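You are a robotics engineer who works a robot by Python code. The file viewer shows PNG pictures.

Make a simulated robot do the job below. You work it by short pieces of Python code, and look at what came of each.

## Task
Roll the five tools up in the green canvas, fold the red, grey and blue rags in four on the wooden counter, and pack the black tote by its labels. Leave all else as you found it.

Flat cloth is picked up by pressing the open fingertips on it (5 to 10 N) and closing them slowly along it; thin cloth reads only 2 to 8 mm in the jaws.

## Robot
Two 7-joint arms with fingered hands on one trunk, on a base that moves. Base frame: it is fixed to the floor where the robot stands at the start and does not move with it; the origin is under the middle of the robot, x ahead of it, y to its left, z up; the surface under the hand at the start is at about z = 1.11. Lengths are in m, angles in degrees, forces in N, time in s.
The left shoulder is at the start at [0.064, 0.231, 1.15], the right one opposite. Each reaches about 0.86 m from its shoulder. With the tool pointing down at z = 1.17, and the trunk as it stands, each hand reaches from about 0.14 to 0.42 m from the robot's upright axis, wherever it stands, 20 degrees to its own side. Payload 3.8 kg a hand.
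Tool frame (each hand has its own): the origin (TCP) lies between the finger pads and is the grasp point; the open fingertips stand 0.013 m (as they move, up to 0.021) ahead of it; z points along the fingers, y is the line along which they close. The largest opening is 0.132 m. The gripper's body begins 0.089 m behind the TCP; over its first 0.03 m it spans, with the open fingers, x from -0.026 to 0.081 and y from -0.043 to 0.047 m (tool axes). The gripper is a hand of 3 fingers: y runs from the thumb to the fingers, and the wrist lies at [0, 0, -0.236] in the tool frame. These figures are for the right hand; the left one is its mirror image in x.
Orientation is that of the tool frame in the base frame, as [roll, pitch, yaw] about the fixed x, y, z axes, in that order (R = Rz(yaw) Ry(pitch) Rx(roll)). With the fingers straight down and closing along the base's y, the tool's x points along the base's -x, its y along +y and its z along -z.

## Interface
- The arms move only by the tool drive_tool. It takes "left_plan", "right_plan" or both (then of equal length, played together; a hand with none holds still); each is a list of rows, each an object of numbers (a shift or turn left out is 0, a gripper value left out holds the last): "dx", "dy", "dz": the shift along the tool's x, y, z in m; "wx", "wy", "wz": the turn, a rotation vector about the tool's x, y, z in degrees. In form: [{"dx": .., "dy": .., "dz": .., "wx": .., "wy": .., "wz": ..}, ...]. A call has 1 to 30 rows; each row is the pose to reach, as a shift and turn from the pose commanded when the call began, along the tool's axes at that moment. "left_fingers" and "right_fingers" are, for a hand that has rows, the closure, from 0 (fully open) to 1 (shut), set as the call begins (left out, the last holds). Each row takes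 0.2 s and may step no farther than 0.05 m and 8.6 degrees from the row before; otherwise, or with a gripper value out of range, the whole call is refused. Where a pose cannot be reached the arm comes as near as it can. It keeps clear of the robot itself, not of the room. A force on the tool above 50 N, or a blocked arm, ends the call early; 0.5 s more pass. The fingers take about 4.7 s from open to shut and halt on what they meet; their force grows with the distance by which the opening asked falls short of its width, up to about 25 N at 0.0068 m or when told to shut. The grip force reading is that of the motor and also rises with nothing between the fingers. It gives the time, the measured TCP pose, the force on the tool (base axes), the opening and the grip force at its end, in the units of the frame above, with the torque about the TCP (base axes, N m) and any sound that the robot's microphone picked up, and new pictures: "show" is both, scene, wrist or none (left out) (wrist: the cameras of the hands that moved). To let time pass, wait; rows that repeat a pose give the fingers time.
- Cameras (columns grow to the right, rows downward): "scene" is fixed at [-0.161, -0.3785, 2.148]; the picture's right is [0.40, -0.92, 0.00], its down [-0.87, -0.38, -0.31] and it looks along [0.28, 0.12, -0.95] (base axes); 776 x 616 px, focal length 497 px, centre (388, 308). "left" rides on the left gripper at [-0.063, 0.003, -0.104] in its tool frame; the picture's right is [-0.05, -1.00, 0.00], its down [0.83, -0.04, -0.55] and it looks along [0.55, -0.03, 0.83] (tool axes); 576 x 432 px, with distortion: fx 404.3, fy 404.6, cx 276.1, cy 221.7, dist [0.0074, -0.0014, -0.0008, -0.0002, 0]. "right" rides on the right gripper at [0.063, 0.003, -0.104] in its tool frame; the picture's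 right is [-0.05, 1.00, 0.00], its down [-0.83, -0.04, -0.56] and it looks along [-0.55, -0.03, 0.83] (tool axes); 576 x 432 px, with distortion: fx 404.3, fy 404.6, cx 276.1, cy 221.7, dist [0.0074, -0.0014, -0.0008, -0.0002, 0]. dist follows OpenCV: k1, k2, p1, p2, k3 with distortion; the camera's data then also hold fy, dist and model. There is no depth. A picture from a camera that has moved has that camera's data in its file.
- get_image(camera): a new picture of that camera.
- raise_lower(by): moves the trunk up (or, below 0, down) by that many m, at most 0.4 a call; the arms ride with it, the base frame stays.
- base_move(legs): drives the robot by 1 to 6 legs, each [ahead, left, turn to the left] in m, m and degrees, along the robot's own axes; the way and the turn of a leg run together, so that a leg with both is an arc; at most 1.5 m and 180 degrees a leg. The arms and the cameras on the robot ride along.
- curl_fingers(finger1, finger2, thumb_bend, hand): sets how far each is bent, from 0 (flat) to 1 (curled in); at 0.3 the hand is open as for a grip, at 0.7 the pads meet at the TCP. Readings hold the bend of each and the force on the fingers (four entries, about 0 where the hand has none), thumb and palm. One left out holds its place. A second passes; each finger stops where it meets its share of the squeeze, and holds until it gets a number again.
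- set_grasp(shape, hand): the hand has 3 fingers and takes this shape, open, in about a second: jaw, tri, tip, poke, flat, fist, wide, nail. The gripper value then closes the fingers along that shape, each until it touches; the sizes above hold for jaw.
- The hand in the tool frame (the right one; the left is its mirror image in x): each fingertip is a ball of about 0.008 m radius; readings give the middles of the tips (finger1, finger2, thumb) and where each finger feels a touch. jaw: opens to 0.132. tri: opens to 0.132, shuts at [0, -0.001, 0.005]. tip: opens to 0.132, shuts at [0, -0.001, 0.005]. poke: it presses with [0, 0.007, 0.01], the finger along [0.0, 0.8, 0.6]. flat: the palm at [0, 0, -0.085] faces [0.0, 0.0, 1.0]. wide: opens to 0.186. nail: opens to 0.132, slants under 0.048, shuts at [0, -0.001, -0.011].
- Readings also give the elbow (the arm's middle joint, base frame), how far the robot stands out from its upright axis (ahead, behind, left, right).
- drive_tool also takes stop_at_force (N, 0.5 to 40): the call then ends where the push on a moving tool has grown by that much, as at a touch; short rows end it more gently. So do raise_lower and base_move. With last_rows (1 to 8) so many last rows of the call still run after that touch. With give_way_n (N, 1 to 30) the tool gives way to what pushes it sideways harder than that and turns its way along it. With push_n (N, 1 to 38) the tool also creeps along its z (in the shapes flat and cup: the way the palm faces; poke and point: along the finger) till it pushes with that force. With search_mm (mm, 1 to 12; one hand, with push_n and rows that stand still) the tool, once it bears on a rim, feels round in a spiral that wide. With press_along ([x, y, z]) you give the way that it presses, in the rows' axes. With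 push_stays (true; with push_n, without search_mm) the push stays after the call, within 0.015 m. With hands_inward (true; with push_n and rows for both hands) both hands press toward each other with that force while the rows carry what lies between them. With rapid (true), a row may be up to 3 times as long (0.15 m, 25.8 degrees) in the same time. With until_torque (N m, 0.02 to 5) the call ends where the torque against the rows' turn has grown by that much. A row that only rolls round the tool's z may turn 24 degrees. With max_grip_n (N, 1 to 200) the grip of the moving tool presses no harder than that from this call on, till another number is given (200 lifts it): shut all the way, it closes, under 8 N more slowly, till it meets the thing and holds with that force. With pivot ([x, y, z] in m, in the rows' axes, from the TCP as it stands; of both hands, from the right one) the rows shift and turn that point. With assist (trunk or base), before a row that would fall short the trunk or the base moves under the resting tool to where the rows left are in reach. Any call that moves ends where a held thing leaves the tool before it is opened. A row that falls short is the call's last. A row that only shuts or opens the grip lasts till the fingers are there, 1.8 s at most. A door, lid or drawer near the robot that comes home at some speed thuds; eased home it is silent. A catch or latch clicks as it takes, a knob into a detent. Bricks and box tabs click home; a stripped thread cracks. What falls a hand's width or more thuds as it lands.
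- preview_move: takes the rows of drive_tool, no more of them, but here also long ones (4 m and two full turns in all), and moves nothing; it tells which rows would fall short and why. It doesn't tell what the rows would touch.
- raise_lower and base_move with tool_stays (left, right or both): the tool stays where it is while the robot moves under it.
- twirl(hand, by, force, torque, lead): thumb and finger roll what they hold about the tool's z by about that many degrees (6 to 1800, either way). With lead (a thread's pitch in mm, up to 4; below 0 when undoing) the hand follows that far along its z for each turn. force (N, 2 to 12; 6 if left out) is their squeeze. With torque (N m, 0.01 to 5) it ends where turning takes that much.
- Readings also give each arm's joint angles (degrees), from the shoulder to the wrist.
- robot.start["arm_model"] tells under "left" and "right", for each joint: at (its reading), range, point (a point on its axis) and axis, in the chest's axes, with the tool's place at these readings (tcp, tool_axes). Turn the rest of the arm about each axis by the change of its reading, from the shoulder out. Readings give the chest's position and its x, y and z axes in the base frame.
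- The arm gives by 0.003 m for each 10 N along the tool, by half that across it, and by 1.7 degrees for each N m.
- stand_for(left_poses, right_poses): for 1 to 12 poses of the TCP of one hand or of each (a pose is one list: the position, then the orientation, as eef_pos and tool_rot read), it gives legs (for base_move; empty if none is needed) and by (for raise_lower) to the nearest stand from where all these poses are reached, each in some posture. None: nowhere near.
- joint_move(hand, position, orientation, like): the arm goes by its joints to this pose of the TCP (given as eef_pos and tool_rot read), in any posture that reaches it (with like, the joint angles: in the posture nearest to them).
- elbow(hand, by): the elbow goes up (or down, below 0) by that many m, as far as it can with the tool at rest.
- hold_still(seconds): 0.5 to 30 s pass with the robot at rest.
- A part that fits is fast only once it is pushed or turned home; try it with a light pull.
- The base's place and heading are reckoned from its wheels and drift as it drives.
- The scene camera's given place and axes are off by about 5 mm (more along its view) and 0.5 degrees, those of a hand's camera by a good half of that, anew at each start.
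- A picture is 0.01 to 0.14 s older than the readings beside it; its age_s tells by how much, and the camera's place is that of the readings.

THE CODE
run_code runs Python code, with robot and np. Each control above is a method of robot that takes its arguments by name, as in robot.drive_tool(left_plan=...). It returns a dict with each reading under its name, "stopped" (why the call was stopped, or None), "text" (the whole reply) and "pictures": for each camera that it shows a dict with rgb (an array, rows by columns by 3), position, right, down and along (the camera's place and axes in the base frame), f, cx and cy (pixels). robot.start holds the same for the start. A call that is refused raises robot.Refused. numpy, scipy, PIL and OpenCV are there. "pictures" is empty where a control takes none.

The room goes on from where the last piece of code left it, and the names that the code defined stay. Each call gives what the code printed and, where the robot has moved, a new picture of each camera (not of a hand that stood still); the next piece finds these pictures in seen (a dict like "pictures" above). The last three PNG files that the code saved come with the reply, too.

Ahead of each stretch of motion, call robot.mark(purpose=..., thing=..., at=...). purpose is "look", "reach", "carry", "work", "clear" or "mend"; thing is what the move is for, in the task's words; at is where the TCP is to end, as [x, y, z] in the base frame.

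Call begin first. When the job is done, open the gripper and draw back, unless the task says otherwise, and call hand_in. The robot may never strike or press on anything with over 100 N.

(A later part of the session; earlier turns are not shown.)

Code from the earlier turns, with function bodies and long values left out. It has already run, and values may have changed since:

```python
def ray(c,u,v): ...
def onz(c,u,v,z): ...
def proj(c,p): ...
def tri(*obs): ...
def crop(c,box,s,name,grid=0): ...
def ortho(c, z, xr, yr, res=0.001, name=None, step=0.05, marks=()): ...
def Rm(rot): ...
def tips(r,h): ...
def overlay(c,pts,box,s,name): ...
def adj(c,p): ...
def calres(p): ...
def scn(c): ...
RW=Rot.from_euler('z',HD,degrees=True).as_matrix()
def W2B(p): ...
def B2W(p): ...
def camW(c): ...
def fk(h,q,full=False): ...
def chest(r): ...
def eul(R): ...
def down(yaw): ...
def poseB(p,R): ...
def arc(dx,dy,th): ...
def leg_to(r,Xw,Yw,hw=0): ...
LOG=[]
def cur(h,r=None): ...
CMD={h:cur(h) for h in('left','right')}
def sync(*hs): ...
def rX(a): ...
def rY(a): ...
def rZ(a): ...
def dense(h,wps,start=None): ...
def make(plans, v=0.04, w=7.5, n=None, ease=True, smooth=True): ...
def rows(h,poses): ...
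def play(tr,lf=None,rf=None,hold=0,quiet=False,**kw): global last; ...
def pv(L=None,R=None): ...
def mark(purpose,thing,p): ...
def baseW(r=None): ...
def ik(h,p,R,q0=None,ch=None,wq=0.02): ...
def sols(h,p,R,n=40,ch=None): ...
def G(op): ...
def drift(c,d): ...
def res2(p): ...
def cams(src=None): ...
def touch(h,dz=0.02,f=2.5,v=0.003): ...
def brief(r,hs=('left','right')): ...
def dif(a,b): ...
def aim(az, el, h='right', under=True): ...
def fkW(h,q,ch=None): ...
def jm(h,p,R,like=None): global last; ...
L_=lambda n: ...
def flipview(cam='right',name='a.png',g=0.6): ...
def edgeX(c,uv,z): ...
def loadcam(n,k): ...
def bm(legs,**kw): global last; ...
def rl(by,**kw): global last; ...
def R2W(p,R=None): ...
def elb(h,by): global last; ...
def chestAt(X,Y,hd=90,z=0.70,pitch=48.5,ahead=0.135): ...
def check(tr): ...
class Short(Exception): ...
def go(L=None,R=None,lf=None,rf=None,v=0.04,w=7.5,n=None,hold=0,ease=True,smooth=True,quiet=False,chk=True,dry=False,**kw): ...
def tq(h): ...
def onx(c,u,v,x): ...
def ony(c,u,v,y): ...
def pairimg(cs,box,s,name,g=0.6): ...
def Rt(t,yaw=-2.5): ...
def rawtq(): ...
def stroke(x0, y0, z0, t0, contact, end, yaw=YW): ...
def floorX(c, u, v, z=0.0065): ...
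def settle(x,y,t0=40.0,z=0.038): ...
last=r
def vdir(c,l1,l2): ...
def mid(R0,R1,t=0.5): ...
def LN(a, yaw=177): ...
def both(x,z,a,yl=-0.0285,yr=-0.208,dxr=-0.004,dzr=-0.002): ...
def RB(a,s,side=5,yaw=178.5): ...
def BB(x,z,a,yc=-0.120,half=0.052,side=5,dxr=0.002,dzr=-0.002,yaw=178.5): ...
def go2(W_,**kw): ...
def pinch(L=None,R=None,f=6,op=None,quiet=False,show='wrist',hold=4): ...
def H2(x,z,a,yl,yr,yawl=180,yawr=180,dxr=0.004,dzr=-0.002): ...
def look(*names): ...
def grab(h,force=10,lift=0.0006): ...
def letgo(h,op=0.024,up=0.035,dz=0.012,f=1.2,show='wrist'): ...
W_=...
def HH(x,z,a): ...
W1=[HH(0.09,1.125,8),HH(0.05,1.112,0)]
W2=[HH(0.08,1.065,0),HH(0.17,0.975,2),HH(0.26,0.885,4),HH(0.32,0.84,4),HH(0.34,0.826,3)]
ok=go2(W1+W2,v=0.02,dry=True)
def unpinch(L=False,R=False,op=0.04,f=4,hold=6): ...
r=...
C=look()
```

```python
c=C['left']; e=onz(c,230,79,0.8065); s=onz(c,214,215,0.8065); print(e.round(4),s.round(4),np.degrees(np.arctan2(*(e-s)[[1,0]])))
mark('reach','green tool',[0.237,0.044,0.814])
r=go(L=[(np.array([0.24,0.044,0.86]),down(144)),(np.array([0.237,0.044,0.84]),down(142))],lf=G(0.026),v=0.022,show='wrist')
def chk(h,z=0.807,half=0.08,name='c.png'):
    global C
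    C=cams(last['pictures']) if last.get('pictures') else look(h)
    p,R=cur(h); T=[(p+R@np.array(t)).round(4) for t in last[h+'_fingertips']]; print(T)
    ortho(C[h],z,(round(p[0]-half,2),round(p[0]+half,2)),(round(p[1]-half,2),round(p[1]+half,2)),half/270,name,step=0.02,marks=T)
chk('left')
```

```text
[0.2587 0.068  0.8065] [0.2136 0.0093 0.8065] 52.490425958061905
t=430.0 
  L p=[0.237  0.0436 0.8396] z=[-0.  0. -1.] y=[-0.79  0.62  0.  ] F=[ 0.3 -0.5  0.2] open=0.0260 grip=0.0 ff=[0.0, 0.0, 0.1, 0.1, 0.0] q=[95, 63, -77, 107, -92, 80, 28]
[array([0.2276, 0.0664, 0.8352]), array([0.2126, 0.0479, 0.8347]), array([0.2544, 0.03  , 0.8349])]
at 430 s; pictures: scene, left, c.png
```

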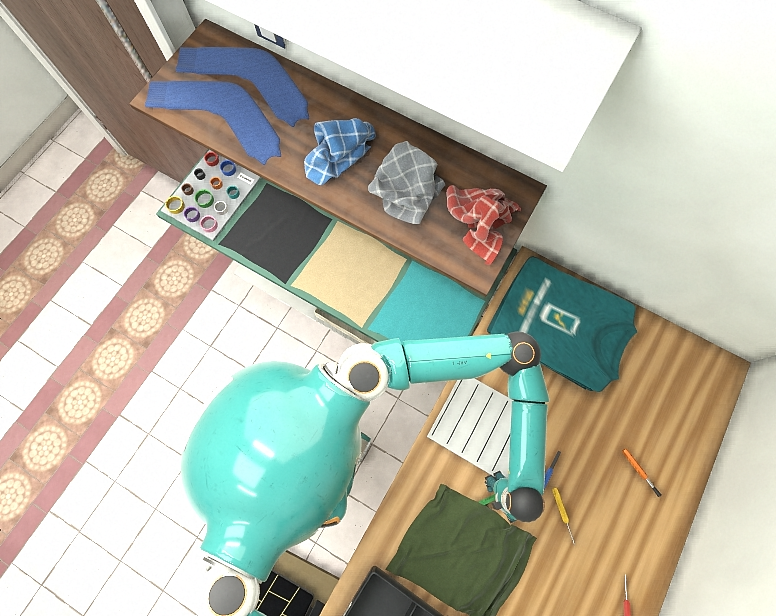

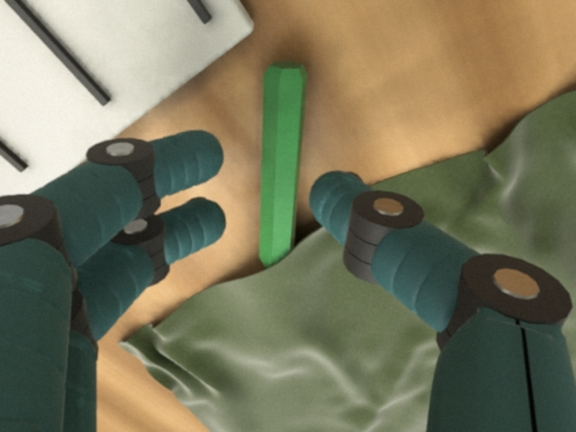

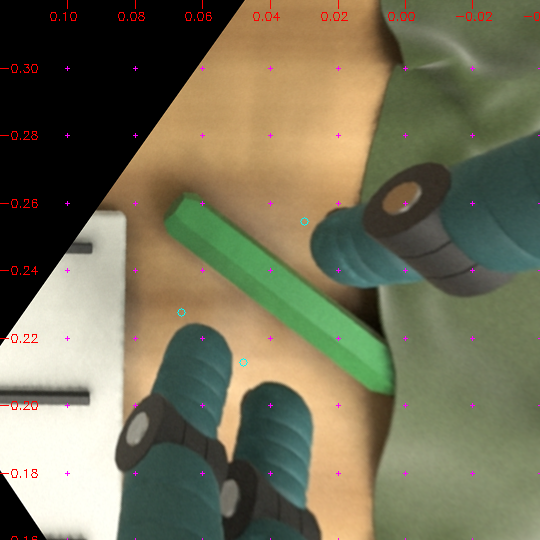

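```python
r=go(L=[np.array([0.2385,0.042,0.8175])],v=0.012,quiet=True)
r=grab('left')
assert 0.008<r['left_opening']<0.014
mark('carry','green tool onto the canvas',[0.259,-0.062,0.817])
r=go(L=[(np.array([0.241,0.045,0.828]),down(142)),(np.array([0.282,0.098,0.835]),down(142)),(np.array([0.283,0.09,0.865]),down(150)),(np.array([0.262,-0.04,0.862]),down(176)),(np.array([0.259,-0.062,0.832]),down(178))],v=0.022,show='wrist')
chk('left',half=0.12)
```

```text
t=432.3 STOPPED: stopped in row 3 (left hand): the force on the tool changed by as much as was asked; the commanded pose now li 
  L p=[0.2386 0.0421 0.8131] z=[-0.  0. -1.] y=[-0.79  0.62  0.  ] F=[0.4 0.  0.3] open=0.0262 grip=0.1 ff=[0.2, 0.0, 0.0, 0.0, 0.0] q=[92, 61, -78, 105, -95, 78, 28]
touch z 0.8131
t=434.2 
  L p=[0.2385 0.0422 0.8133] z=[-0.  0. -1.] y=[-0.79  0.62  0.  ] F=[ 0.4 -0.1  0.3] open=0.0112 grip=10.4 ff=[4.3, 4.2, 0.1, 0.0, 8.1] q=[92, 62, -78, 105, -95, 78, 28]
t=437.6 
  L p=[ 0.2589 -0.0624  0.8311] z=[ 0.  0. -1.] y=[-1.    0.04 -0.  ] F=[ 0.5 -0.2 -0.1] open=0.0112 grip=10.4 ff=[4.2, 4.2, 0.1, 0.0, 8.0] q=[99, 45, -78, 94, -94, 82, 69]
[array([ 0.2454, -0.0504,  0.8264]), array([ 0.247 , -0.074 ,  0.8254]), array([ 0.2734, -0.0632,  0.8281])]
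at 438 s; pictures: scene, left, c.png
```

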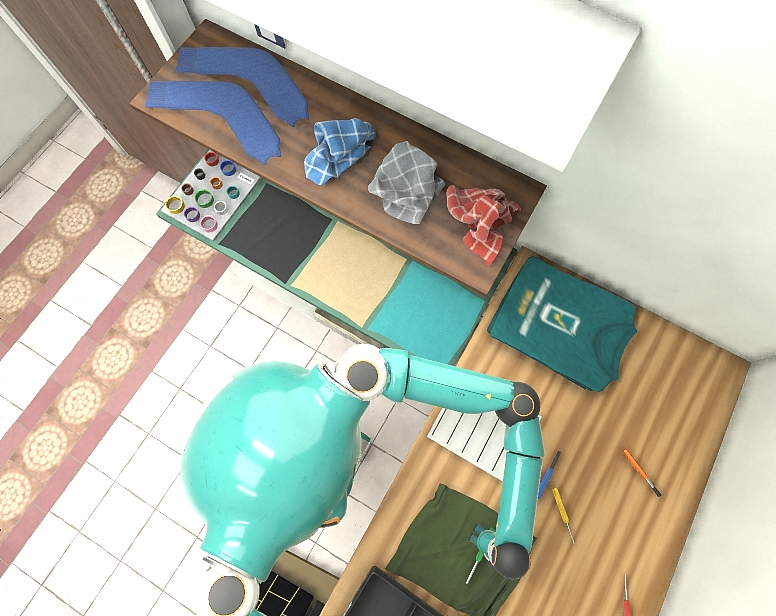

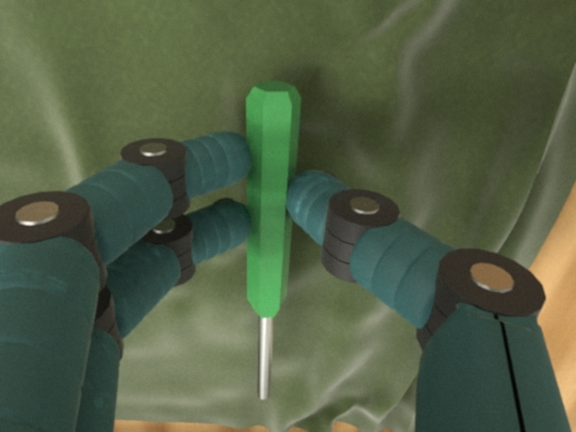

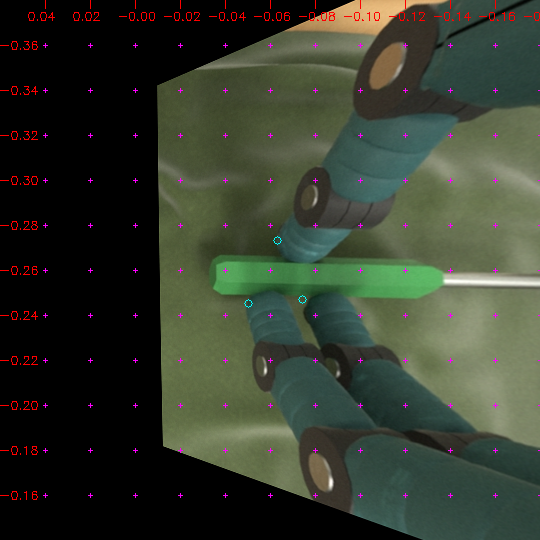

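```python
r=go(L=[np.array([0.251,-0.062,0.821])],v=0.01,quiet=True)
r=letgo('left',op=0.021,show='none')
mark('reach','blue tool',[0.334,0.125,0.814])
r=go(L=[(np.array([0.29,0.03,0.865]),down(180)),(np.array([0.334,0.118,0.858]),down(182)),(np.array([0.334,0.125,0.84]),down(182))],lf=G(0.028),v=0.03,show='wrist')
chk('left')
```

```text
t=440.0 STOPPED: stopped in row 5 (left hand): the force on the tool changed by as much as was asked; the commanded pose now li 
  L p=[ 0.2513 -0.0628  0.8139] z=[ 0. -0. -1.] y=[-1.    0.04 -0.  ] F=[0.5 0.2 1.2] open=0.0095 grip=9.6 ff=[4.4, 4.6, 0.0, 0.0, 9.2] q=[97, 45, -79, 95, -96, 81, 71]
down at [ 0.2513 -0.0628  0.8139]
t=442.7 
  L p=[ 0.2511 -0.0626  0.8487] z=[ 0.  0. -1.] y=[-1.    0.04 -0.  ] F=[ 0.5 -0.1  0.2] open=0.0225 grip=0.1 ff=[0.1, 0.0, 0.0, 0.1, 0.0] q=[100, 46, -77, 96, -93, 84, 71]
t=444.9 
  L p=[0.3341 0.1258 0.8401] z=[-0.    0.01 -1.  ] y=[-1.   -0.03  0.  ] F=[ 0.4 -0.2  0.3] open=0.0280 grip=0.1 ff=[0.0, 0.1, 0.1, 0.0, 0.1] q=[93, 62, -74, 81, -90, 82, 43]
[array([0.3115, 0.1367, 0.8351]), array([0.3124, 0.1131, 0.835 ]), array([0.3571, 0.1264, 0.836 ])]
at 445 s; pictures: scene, left, c.png
```

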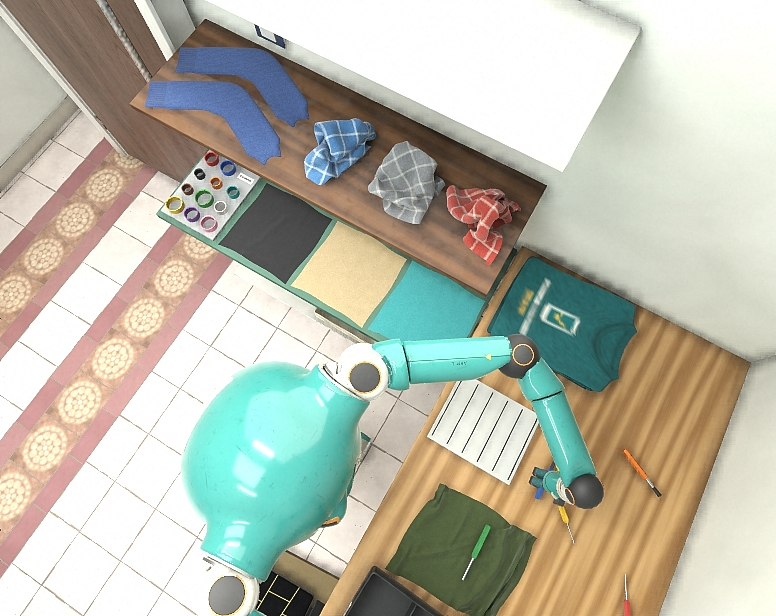

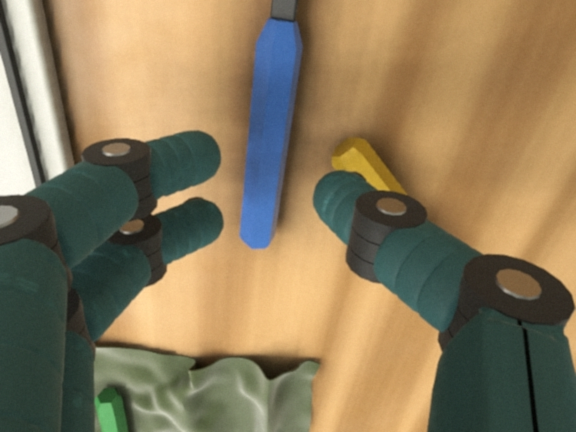

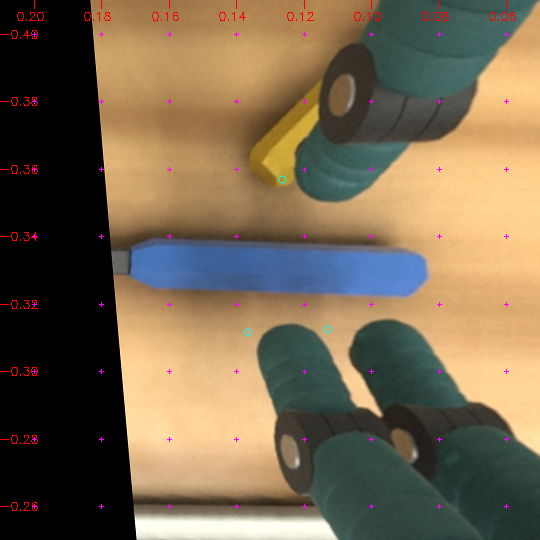

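```python
r=go(L=[(np.array([0.3315,0.147,0.832]),down(178)),(np.array([0.3315,0.148,0.8175]),down(178))],lf=G(0.024),v=0.012,quiet=True)
r=grab('left')
assert 0.008<r['left_opening']<0.014
mark('carry','blue tool onto the canvas',[0.28,-0.137,0.817])
r=go(L=[(np.array([0.331,0.145,0.845]),down(178)),(np.array([0.3,0.0,0.865]),down(178)),(np.array([0.281,-0.13,0.852]),down(178)),(np.array([0.28,-0.137,0.824]),down(178))],v=0.03,show='wrist')
chk('left',half=0.12)
```

```text
t=447.4 STOPPED: stopped in row 3 (left hand): the force on the tool changed by as much as was asked; the commanded pose now li 
  L p=[0.3315 0.1488 0.8127] z=[ 0.    0.01 -1.  ] y=[-1.    0.04 -0.  ] F=[ 0.7 -0.1  0.6] open=0.0253 grip=0.1 ff=[0.1, 0.1, 0.0, 0.0, 0.4] q=[90, 63, -74, 81, -91, 79, 37]
touch z 0.8127
t=449.4 
  L p=[0.3316 0.1488 0.8132] z=[ 0.    0.01 -1.  ] y=[-1.    0.04 -0.  ] F=[ 0.5 -0.2  0.2] open=0.0123 grip=9.8 ff=[3.7, 3.8, 0.0, 0.0, 7.4] q=[90, 63, -74, 81, -91, 79, 37]
t=452.4 
  L p=[ 0.2795 -0.1373  0.8229] z=[-0.01  0.   -1.  ] y=[-1.    0.04  0.01] F=[ 0.7 -0.   0.1] open=0.0120 grip=9.7 ff=[3.7, 4.3, 0.1, 0.0, 7.9] q=[100, 31, -76, 78, -96, 84, 67]
[array([ 0.2651, -0.1248,  0.817 ]), array([ 0.2653, -0.1491,  0.8174]), array([ 0.2926, -0.1377,  0.82  ])]
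at 452 s; pictures: scene, left, c.png
```

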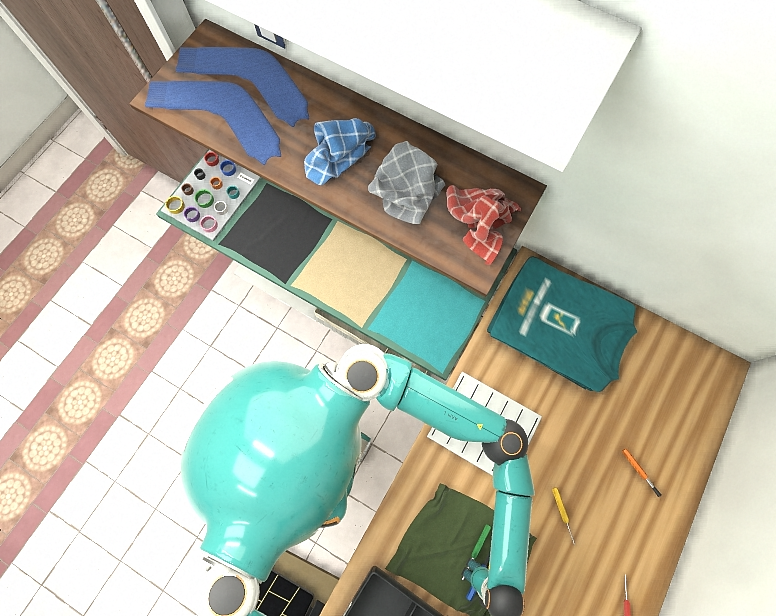

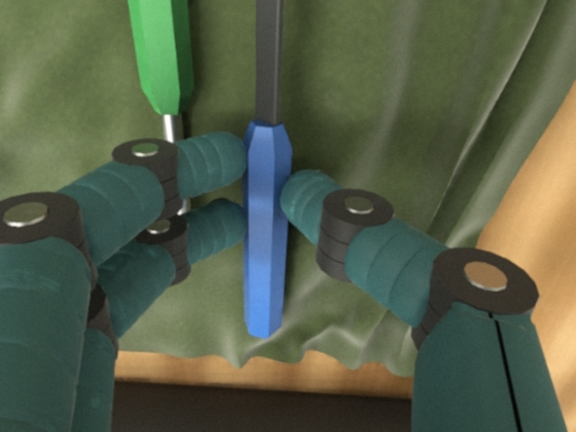

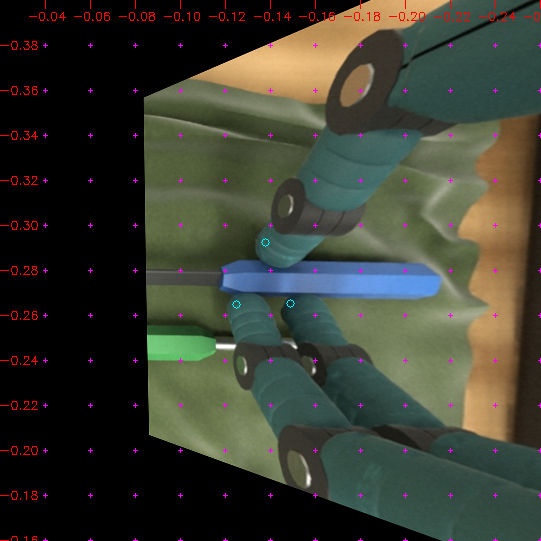

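```python
r=go(L=[np.array([0.279,-0.134,0.820])],n=1,quiet=True)
r=letgo('left',op=0.021,show='none')
mark('reach','yellow tool',[0.385,0.107,0.814])
r=go(L=[(np.array([0.32,-0.03,0.865]),down(195)),(np.array([0.382,0.098,0.858]),down(222)),(np.array([0.386,0.104,0.84]),down(225))],lf=G(0.026),v=0.03,show='wrist')
chk('left')
```

```text
t=454.4 STOPPED: stopped in row 4 (left hand): the force on the tool changed by as much as was asked; the commanded pose now li 
  L p=[ 0.2786 -0.1343  0.8131] z=[-0.01  0.   -1.  ] y=[-1.    0.04  0.01] F=[ 0.4 -0.3  0.7] open=0.0125 grip=10.0 ff=[4.1, 4.1, 0.0, 0.0, 8.2] q=[99, 31, -76, 78, -96, 84, 67]
down at [ 0.2786 -0.1343  0.8131]
t=456.9 
  L p=[ 0.2787 -0.1345  0.8477] z=[-0.01  0.   -1.  ] y=[-1.    0.04  0.01] F=[ 0.5 -0.1 -0.1] open=0.0203 grip=0.0 ff=[0.1, 0.1, 0.1, 0.0, 0.0] q=[102, 32, -75, 79, -94, 86, 68]
t=459.4 
  L p=[0.3864 0.1044 0.84  ] z=[-0.  0. -1.] y=[-0.71 -0.71 -0.  ] F=[ 0.4 -0.1  0.1] open=0.0240 grip=0.0 ff=[0.0, 0.0, 0.0, 0.0, 0.0] q=[95, 51, -72, 62, -92, 85, 78]
[array([0.3645, 0.0987, 0.8341]), array([0.3798, 0.0809, 0.8348]), array([0.4019, 0.1198, 0.8359])]
at 459 s; pictures: scene, left, c.png
```

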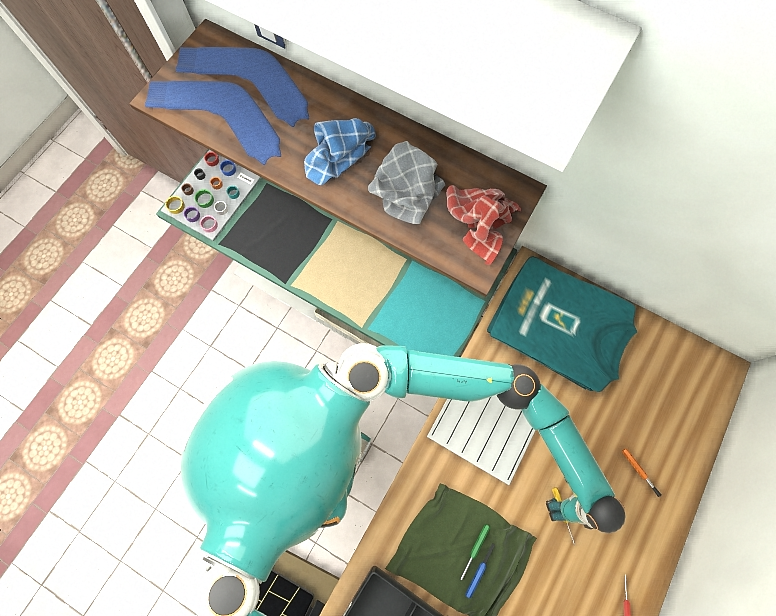

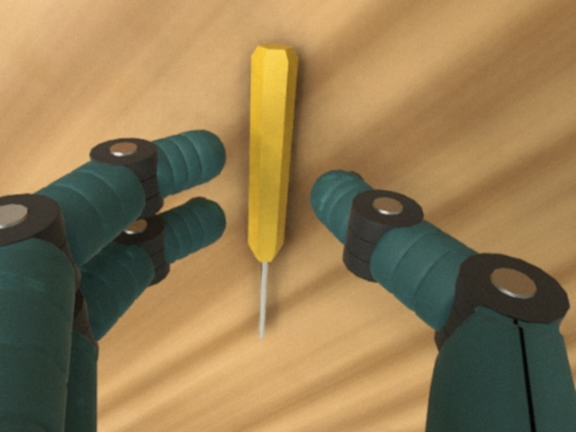

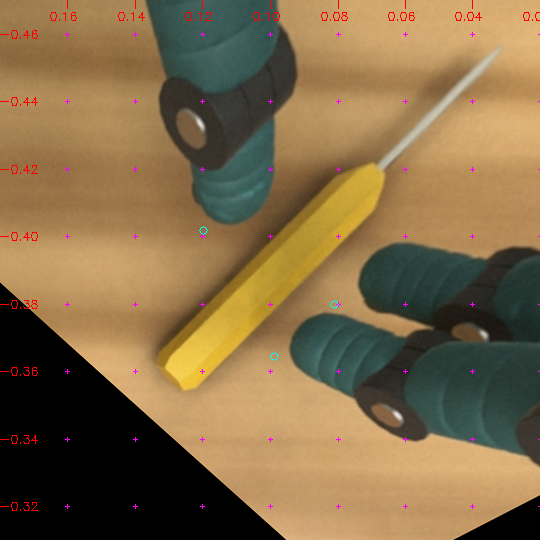

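```python
r=go(L=[np.array([0.3862,0.1028,0.8172])],v=0.012,quiet=True)
r=grab('left')
assert 0.008<r['left_opening']<0.014
mark('carry','yellow tool onto the canvas',[0.306,-0.066,0.817])
r=go(L=[(np.array([0.384,0.1,0.845]),down(224)),(np.array([0.34,0.01,0.865]),down(198)),(np.array([0.308,-0.06,0.852]),down(179)),(np.array([0.306,-0.066,0.825]),down(178))],v=0.03,show='wrist')
chk('left',half=0.12)
```

```text
t=461.8 STOPPED: stopped in row 3 (left hand): the force on the tool changed by as much as was asked; the commanded pose now li 
  L p=[0.386  0.1025 0.8128] z=[-0.  0. -1.] y=[-0.71 -0.71 -0.  ] F=[ 0.4 -0.1  0.3] open=0.0250 grip=0.1 ff=[0.1, 0.0, 0.0, 0.1, 0.0] q=[93, 49, -72, 61, -93, 82, 78]
touch z 0.8128
t=463.8 
  L p=[0.3862 0.1025 0.8131] z=[-0.  0. -1.] y=[-0.71 -0.71 -0.  ] F=[ 0.5 -0.1  0.2] open=0.0103 grip=10.6 ff=[4.7, 4.4, 0.0, 0.0, 9.0] q=[93, 49, -72, 61, -93, 82, 78]
t=466.3 
  L p=[ 0.3059 -0.0659  0.8243] z=[-0.    0.01 -1.  ] y=[-1.    0.03  0.  ] F=[ 0.5 -0.2  0. ] open=0.0103 grip=10.1 ff=[4.6, 4.5, 0.1, 0.0, 8.9] q=[97, 39, -74, 79, -96, 85, 60]
[array([ 0.2936, -0.0535,  0.8197]), array([ 0.2907, -0.0772,  0.8198]), array([ 0.3191, -0.0662,  0.82  ])]
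at 466 s; pictures: scene, left, c.png
```

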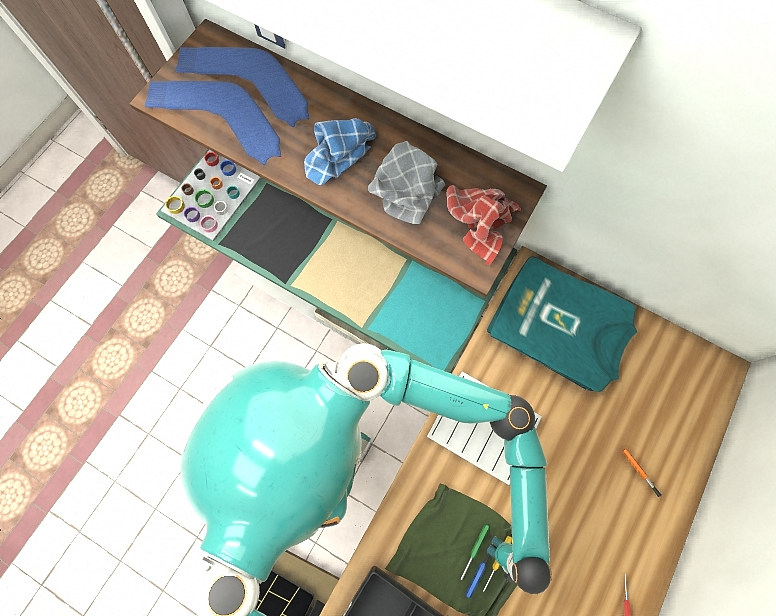

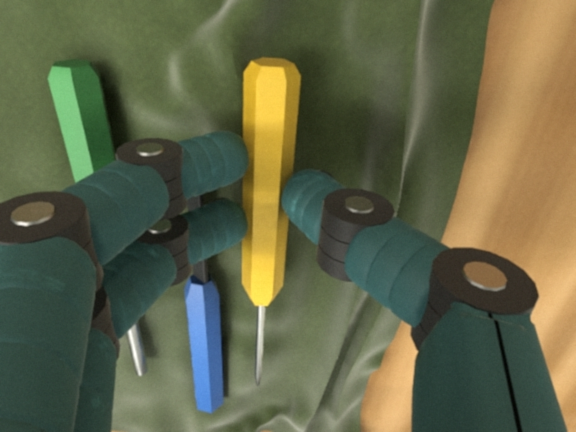

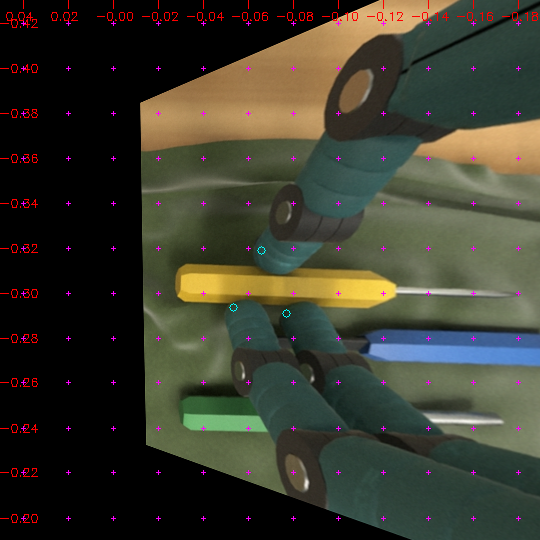

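```python
r=go(L=[np.array([0.306,-0.066,0.820])],n=1,quiet=True)
r=letgo('left',op=0.02,up=0.05,show='none')
C=look('scene')
oe=onz(C['scene'],624.5,451,0.8065); ot=onz(C['scene'],659.5,495,0.8065); print('orange',oe.round(3),ot.round(3))
ROf=rX(0)@down(245)
for name,p,R in(('orange',[0.51,0.283,0.813],down(245)),('red',[0.625,-0.045,0.813],down(204))):
    for lean in(0,10):
        zax=R[:,0]  # side lean, wrist toward the camera side
        R2=R@rY(lean)
        s=robot.stand_for(left_poses=[poseB(np.array(p),R2)]); print(name,lean,R2[:,2].round(2),s['text'][:300])
print(baseW())
crop(C['scene'],(170,340,420,616),3.5,'a.png',grid=20)
```

```text
t=468.3 STOPPED: stopped in row 5 (left hand): the force on the tool changed by as much as was asked; the commanded pose now li 
  L p=[ 0.3062 -0.0657  0.8133] z=[-0.    0.01 -1.  ] y=[-1.    0.03  0.  ] F=[0.5 0.1 0.8] open=0.0103 grip=10.1 ff=[4.6, 4.8, 0.1, 0.1, 9.3] q=[96, 39, -74, 79, -96, 84, 60]
down at [ 0.3062 -0.0657  0.8133]
t=471.3 
  L p=[ 0.3061 -0.0661  0.8638] z=[-0.    0.01 -1.  ] y=[-1.    0.03  0.  ] F=[ 0.4 -0.1  0.1] open=0.0213 grip=0.1 ff=[0.0, 0.0, 0.0, 0.0, 0.0] q=[100, 41, -72, 81, -93, 88, 61]
orange [0.481 0.311 0.806] [0.598 0.254 0.806]
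orange 0 [ 0.  0. -1.] legs: [[0.225, 0.075, 0.0]]
by: 0.0
orange 10 [ 0.16 -0.07 -0.98] legs: [[0.15, 0.15, 0.0]]
by: 0.0
red 0 [ 0.  0. -1.] legs: [[0.225, 0.0, 0.0], [0.0, 0.0, -15.0]]
by: 0.0
red 10 [ 0.07 -0.16 -0.98] legs: [[0.225, 0.0, 0.0], [0.0, 0.0, -15.0]]
by: 0.0
(array([-0.2506, -0.1247]), np.float64(-1.3307245928003653))
at 471 s; pictures: scene, left, a.png
```

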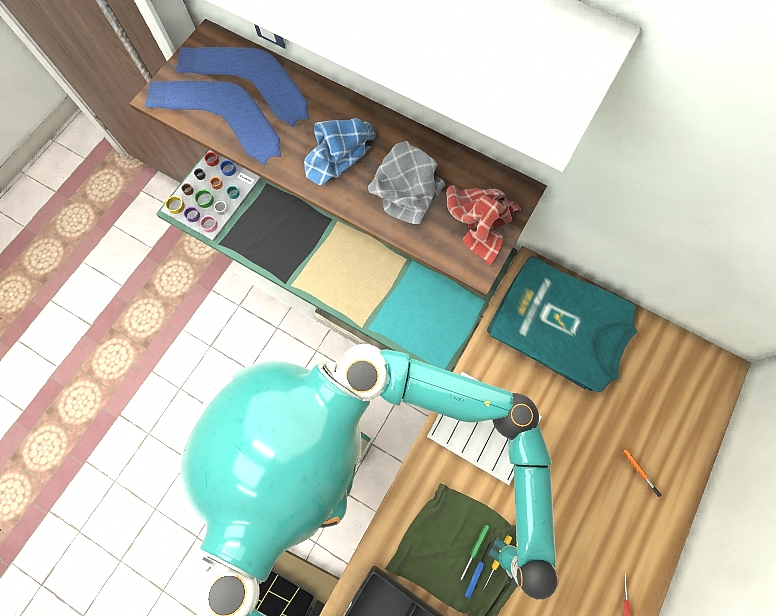

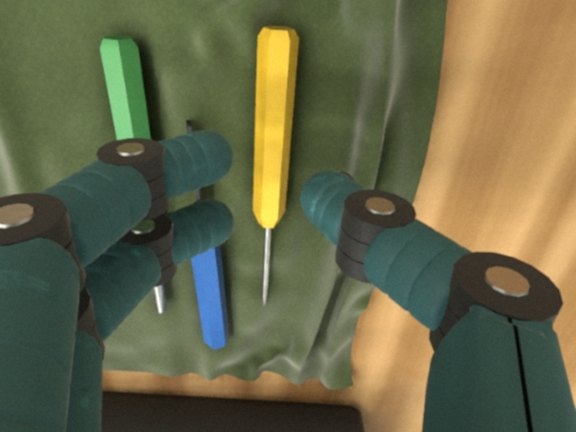

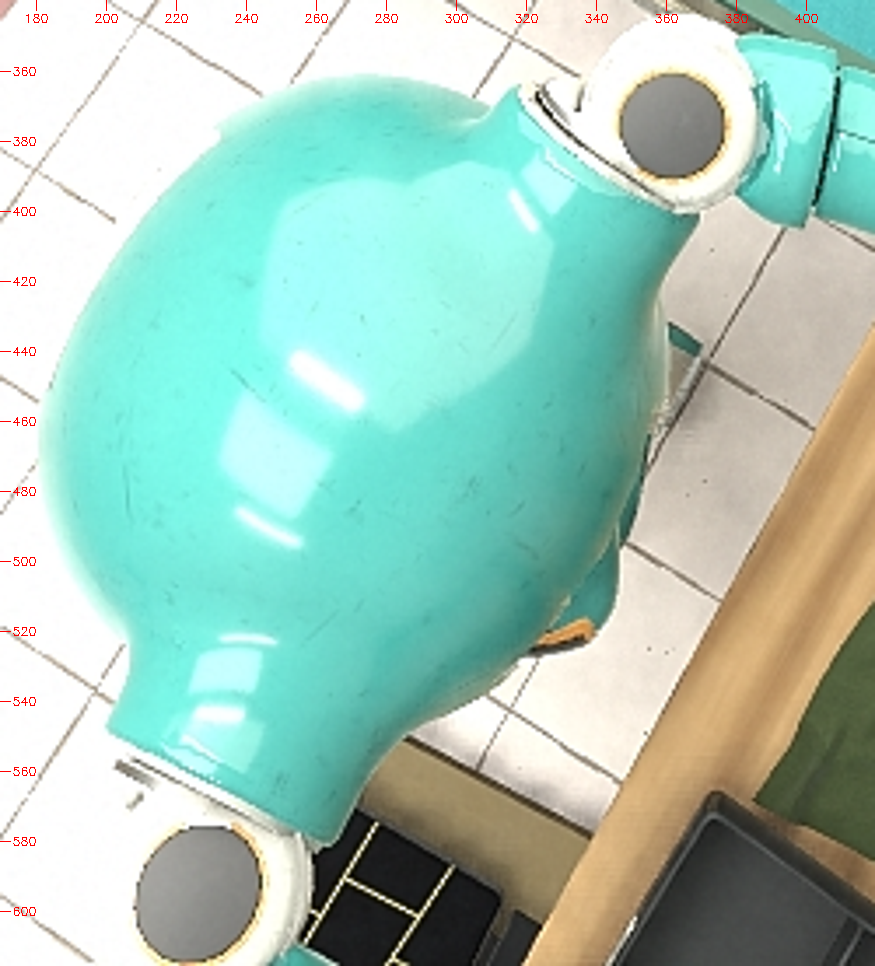

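```python
A=[x for x in LOG if abs(x['time_s']-362.2)<0.15][-1]; B=[x for x in LOG if abs(x['time_s']-383.9)<0.15][-1]
ca=camW(A['pictures']['right']); cb=camW(B['pictures']['right'])
crop(ca,(300,0,576,432),2.2,'a.png',grid=20); crop(cb,(300,0,576,432),2.2,'b.png',grid=20)
print(ca['position'],cb['position'])
print(tri((ca,506,126),(cb,439,129)),tri((ca,416,165),(cb,359,165)))
for z in(0.4,0.5,0.6,0.7): print(z,onz(C['scene'],340,520,z).round(3),onz(C['scene'],369,440,z).round(3))
for z in(0.9,1.0,1.1): print(z,onz(C['scene'],345,495,z).round(3))
```

```text
[ 0.0742 -0.2495  0.9349] [ 0.047  -0.2506  0.9237]
(array([-0.2226, -0.09  ,  0.6188]), [0.000163625840621107, 0.00016362584062108406]) (array([-0.2142,  0.0075,  0.4874]), [0.00265857870740197, 0.002658578707401973])
0.4 [-0.083 -0.249  0.4  ] [-0.128  0.014  0.4  ]
0.5 [-0.08  -0.236  0.5  ] [-0.123  0.012  0.5  ]
0.6 [-0.078 -0.223  0.6  ] [-0.119  0.01   0.6  ]
0.7 [-0.076 -0.211  0.7  ] [-0.114  0.007  0.7  ]
0.9 [-0.09  -0.133  0.9  ]
1.0 [-0.086 -0.125  1.   ]
1.1 [-0.082 -0.116  1.1  ]
at 471 s; pictures: a.png, b.png
```

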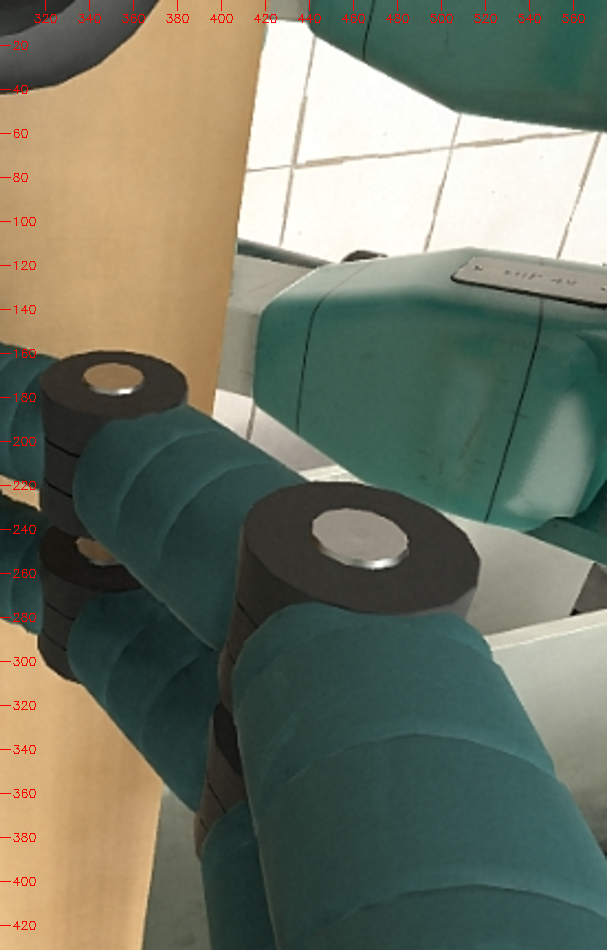

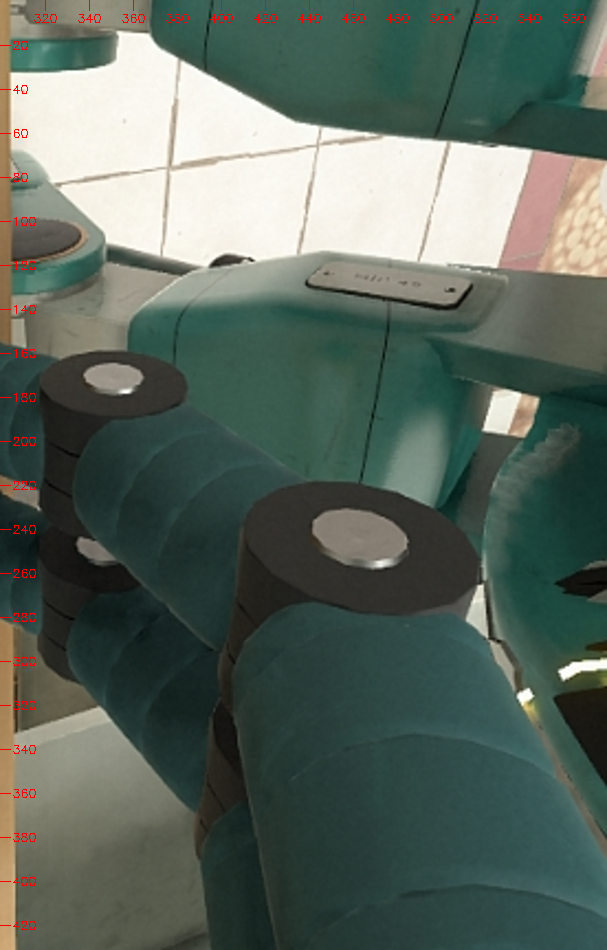

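```python
def chest_at(X,Y,hd,r=None):
    r=r or last; cp,cR=chest(r); b,hh=baseW(r); cpW=B2W(cp); Z=rZ(hd-hh)
    n=np.r_[X,Y,0]+Z@(cpW-np.r_[b,0]); return W2B(n),RW@Z@RW.T@cR
for X,Y,hd in((-0.21,-0.12,-45),(-0.21,-0.08,-50),(-0.22,-0.08,-60)):
    ch=chest_at(X,Y,hd); print('stand',X,Y,hd)
    for name,p,R in(('orange',[0.515,0.294,0.813],down(244)),('red0',[0.618,-0.035,0.813],down(204)),('red',[0.618,-0.035,0.813],down(204)@rY(10)@rX(6)),('redb',[0.618,-0.035,0.813],down(204)@rY(10)@rX(-6)),('placeR',[0.218,-0.14,0.815],down(178)),('placeO',[0.19,-0.065,0.815],down(178))):
        q,e,pts=ik('left',np.array(p),R,None,ch); print('  ',name,R[:,2].round(2),round(e,1),q.round(),'elbow',pts[3].round(2))
```

```text
stand -0.21 -0.12 -45
   orange [ 0.  0. -1.] 0.0 [  54.  106. -101.   49.  -24.   60.   45.] elbow [0.26 0.19 1.18]
   red0 [ 0.  0. -1.] 0.0 [ 77.  73. -65.  30. -81.  80.  43.] elbow [0.33 0.03 1.1 ]
   red [ 0.17 -0.12 -0.98] 0.0 [ 69.  87. -68.  56. -74.  61.  53.] elbow [0.31 0.11 1.13]
   redb [-0.03 -0.2  -0.98] 0.1 [ 74.  72. -57.  21. -74.  81.  32.] elbow [0.33 0.03 1.09]
   placeR [ 0.  0. -1.] 0.0 [  79.   94.  -78.  141. -103.   69.  112.] elbow [0.31 0.12 1.16]
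   placeO [ 0.  0. -1.] 23.3 [  5.  87.   0. 142. -99.  83.  96.] elbow [0.25 0.22 1.09]
stand -0.21 -0.08 -50
   orange [ 0.  0. -1.] 0.0 [  65.  111. -117.   58.  -21.   54.   46.] elbow [0.27 0.2  1.2 ]
   red0 [ 0.  0. -1.] 0.0 [ 73.  79. -66.  37. -78.  78.  48.] elbow [0.34 0.06 1.1 ]
   red [ 0.17 -0.12 -0.98] 0.0 [ 68.  92. -73.  60. -70.  58.  57.] elbow [0.33 0.12 1.14]
   redb [-0.03 -0.2  -0.98] 0.0 [ 67.  80. -58.  33. -68.  77.  39.] elbow [0.34 0.08 1.1 ]
   placeR [ 0.  0. -1.] 0.0 [  79.   94.  -78.  141. -102.   69.  117.] elbow [0.33 0.12 1.16]
   placeO [ 0.  0. -1.] 24.2 [   9.   78.    0.  142. -101.   94.  101.] elbow [0.27 0.22 1.04]
stand -0.22 -0.08 -60
   orange [ 0.  0. -1.] 0.1 [  34.  108. -121.   51.   21.   58.   23.] elbow [0.31 0.13 1.18]
   red0 [ 0.  0. -1.] 0.0 [ 59.  93. -71.  42. -60.  71.  44.] elbow [0.34 0.04 1.13]
   red [ 0.17 -0.12 -0.98] 0.0 [ 65. 104. -89.  62. -49.  48.  47.] elbow [0.33 0.08 1.18]
   redb [-0.03 -0.2  -0.98] 0.0 [ 49.  92. -61.  36. -48.  72.  33.] elbow [0.34 0.06 1.12]
   placeR [ 0.  0. -1.] 0.9 [  -3.   99.    2.  142. -101.   71.  113.] elbow [0.31 0.12 1.16]
   placeO [ 0.  0. -1.] 34.0 [-11. 145. -24. 142. -72.  14.  89.] elbow [ 0.26 -0.02  1.33]
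at 471 s; pictures: none, as the robot has not moved
```

```python
mark('reach','red tool at the back of the counter',[0.618,-0.035,0.85])
r=go(L=[(np.array([0.34,-0.05,0.90]),down(185))],v=0.03,lf=G(0.032),quiet=True)
r=bm([leg_to(last,-0.21,-0.12,-45)],tool_stays='left')
C=look('scene','left')
```

```text
t=479.3 
  L p=[ 0.3394 -0.052   0.8998] z=[-0. -0. -1.] y=[-1.   -0.08  0.  ] F=[ 0.4 -0.5 -0.2] open=0.0325 grip=0.1 ff=[0.1, 0.0, 0.0, 0.0, 0.1] q=[73, 118, -67, 126, -78, 68, 78]
  R p=[ 0.0774 -0.5686  0.9287] z=[ 0. -0. -1.] y=[-0.72  0.69 -0.  ] F=[ 0.4  0.1 -1.1] open=0.0300 grip=0.0 ff=[0.0, 0.1, 0.1, 0.0, 0.0] q=[105, 53, -73, 94, 95, -90, -117]
base (array([-0.2088, -0.1176]), np.float64(-45.23072459280037)) elbows [0.23 0.21 1.24] [-0.21 -0.64  1.16] [0.58, 0.28, 0.62, 0.44]
at 479 s; pictures: scene, right, left
```

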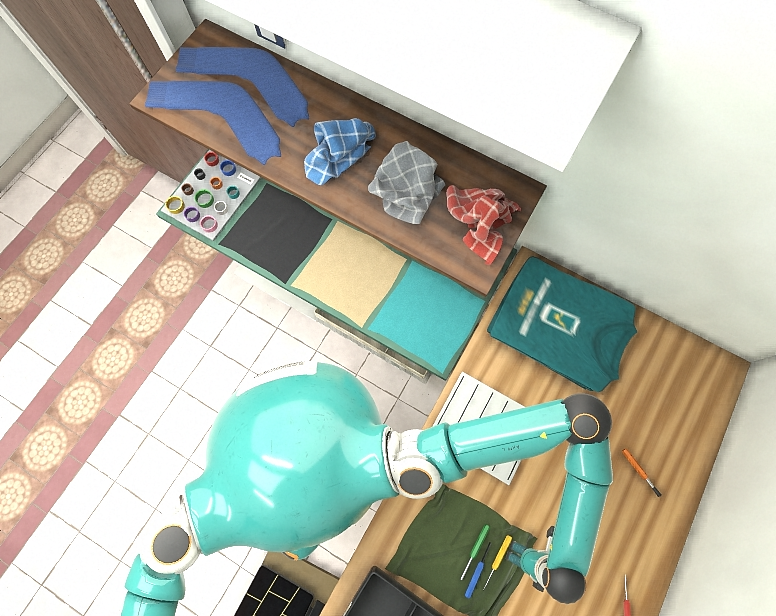

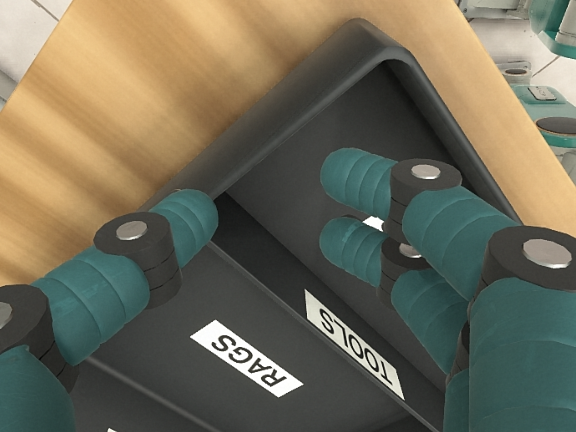

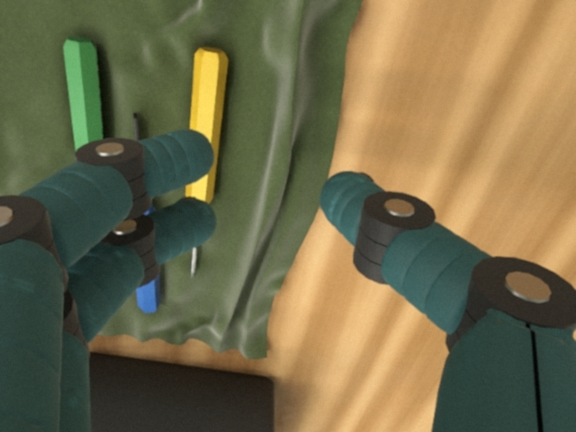

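```python
Rr_=down(204)@rY(5)@rX(2)
r=go(L=[(np.array([0.54,-0.035,0.885]),down(198)@rY(4)@rX(4)),(np.array([0.615,-0.038,0.862]),Rr_),(np.array([0.619,-0.04,0.845]),Rr_)],v=0.035,show='wrist')
chk('left')
```

```text
t=481.7 
  L p=[ 0.619  -0.0411  0.8451] z=[ 0.07 -0.06 -1.  ] y=[-0.91 -0.41 -0.04] F=[ 0.2 -0.6  0.2] open=0.0325 grip=0.1 ff=[0.1, 0.0, 0.0, 0.0, 0.0] q=[76, 82, -65, 44, -78, 76, 49]
[array([ 0.5927, -0.04  ,  0.8382]), array([ 0.6029, -0.0618,  0.84  ]), array([ 0.6424, -0.0313,  0.8419])]
at 482 s; pictures: scene, left, c.png
```

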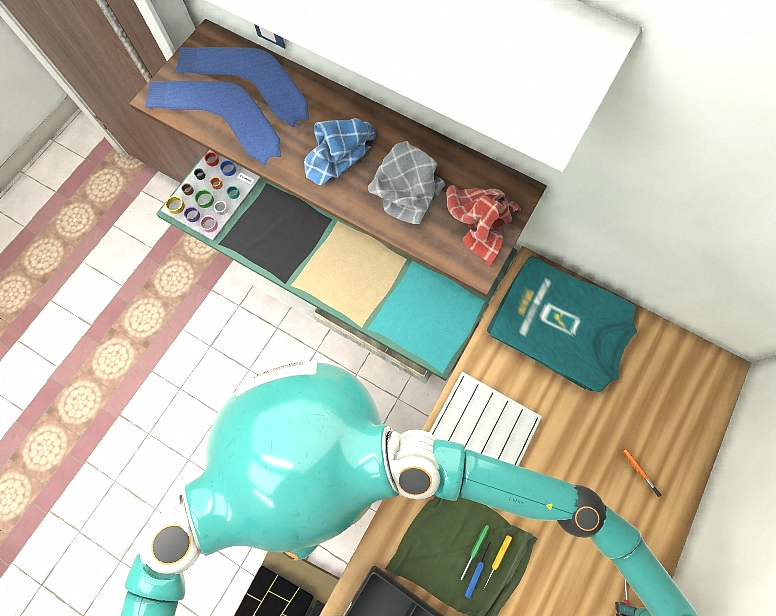

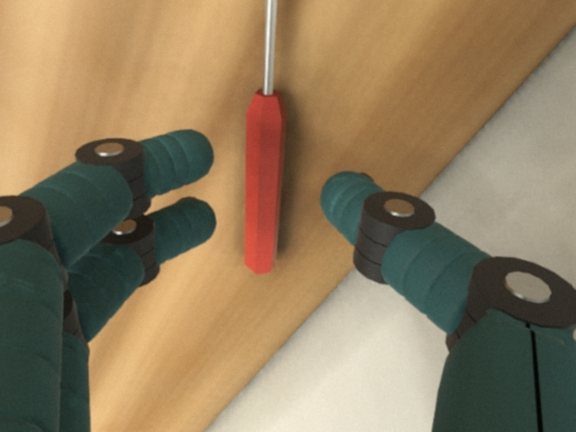

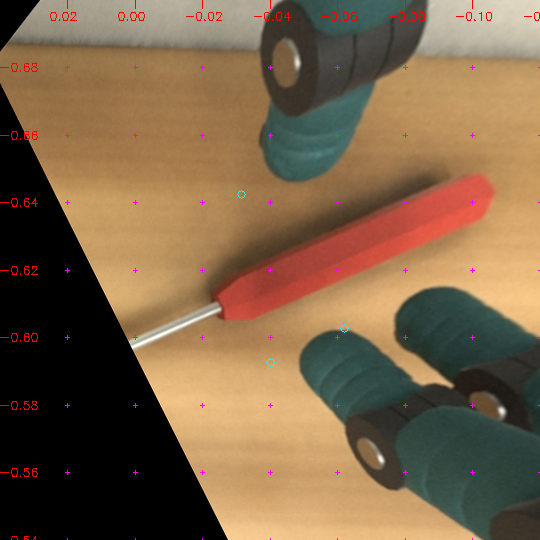

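```python
Rr_=down(203.6)@rY(1.5)
r=go(L=[(np.array([0.6203,-0.0505,0.83]),Rr_),(np.array([0.6203,-0.051,0.8175]),Rr_)],lf=G(0.028),v=0.012,quiet=True)
r=grab('left')
```

```text
t=484.2 STOPPED: stopped in row 3 (left hand): the force on the tool changed by as much as was asked; the commanded pose now li 
  L p=[ 0.6201 -0.0512  0.8126] z=[ 0.01 -0.02 -1.  ] y=[-0.92 -0.4   0.  ] F=[ 0.1 -0.4  0.5] open=0.0288 grip=0.1 ff=[0.0, 0.1, 0.0, 0.0, 0.2] q=[79, 71, -67, 28, -80, 79, 42]
touch z 0.8126
t=486.4 
  L p=[ 0.6202 -0.0512  0.8128] z=[ 0.01 -0.02 -1.  ] y=[-0.92 -0.4   0.  ] F=[ 0.2 -0.4  0.1] open=0.0115 grip=10.8 ff=[4.4, 3.8, 0.0, 0.1, 8.1] q=[79, 71, -67, 28, -80, 79, 42]
at 486 s; pictures: scene, left
```

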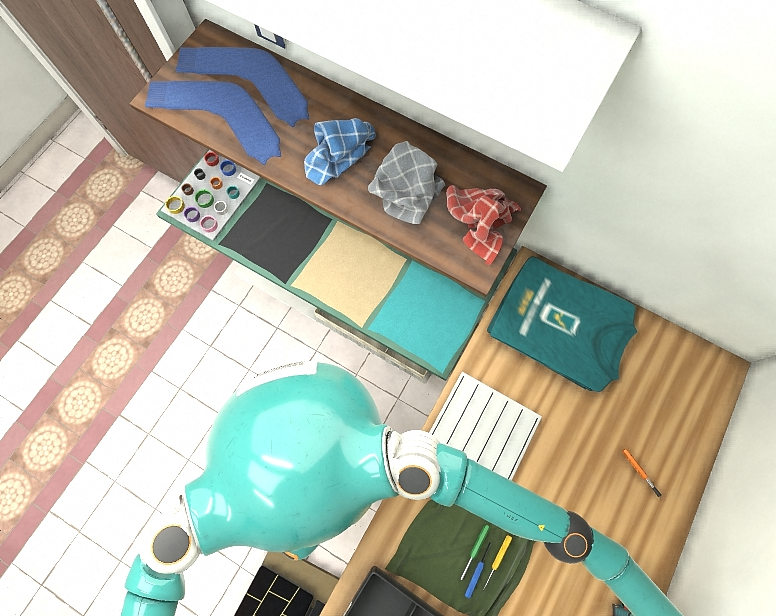

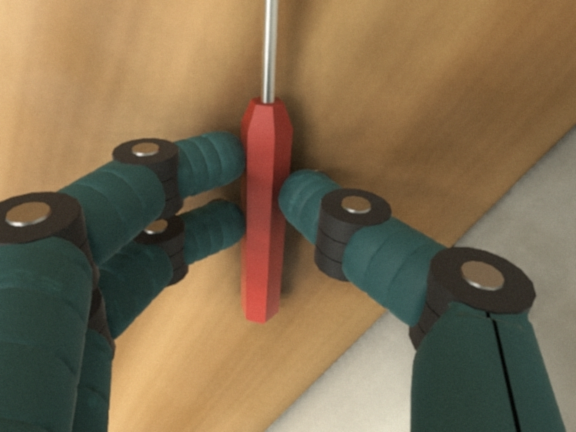

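```python
mark('carry','red tool onto the canvas',[0.217,-0.145,0.817])
Lw=[(np.array([0.612,-0.052,0.845]),Rr_),(np.array([0.42,-0.11,0.875]),down(190)),(np.array([0.24,-0.145,0.865]),down(179)),(np.array([0.217,-0.146,0.838]),down(178))]
r=go(L=Lw,v=0.035,show='wrist')
chk('left',half=0.12)
```

```text
t=489.8 
  L p=[ 0.217  -0.1451  0.8378] z=[ 0. -0. -1.] y=[-1.    0.04 -0.  ] F=[ 0.4 -0.4 -0.1] open=0.0120 grip=9.9 ff=[4.9, 3.5, 0.0, 0.0, 8.5] q=[73, 94, -66, 142, -98, 74, 112]
[array([ 0.2032, -0.1323,  0.8326]), array([ 0.2023, -0.157 ,  0.8323]), array([ 0.2299, -0.1455,  0.8334])]
at 490 s; pictures: scene, left, c.png
```

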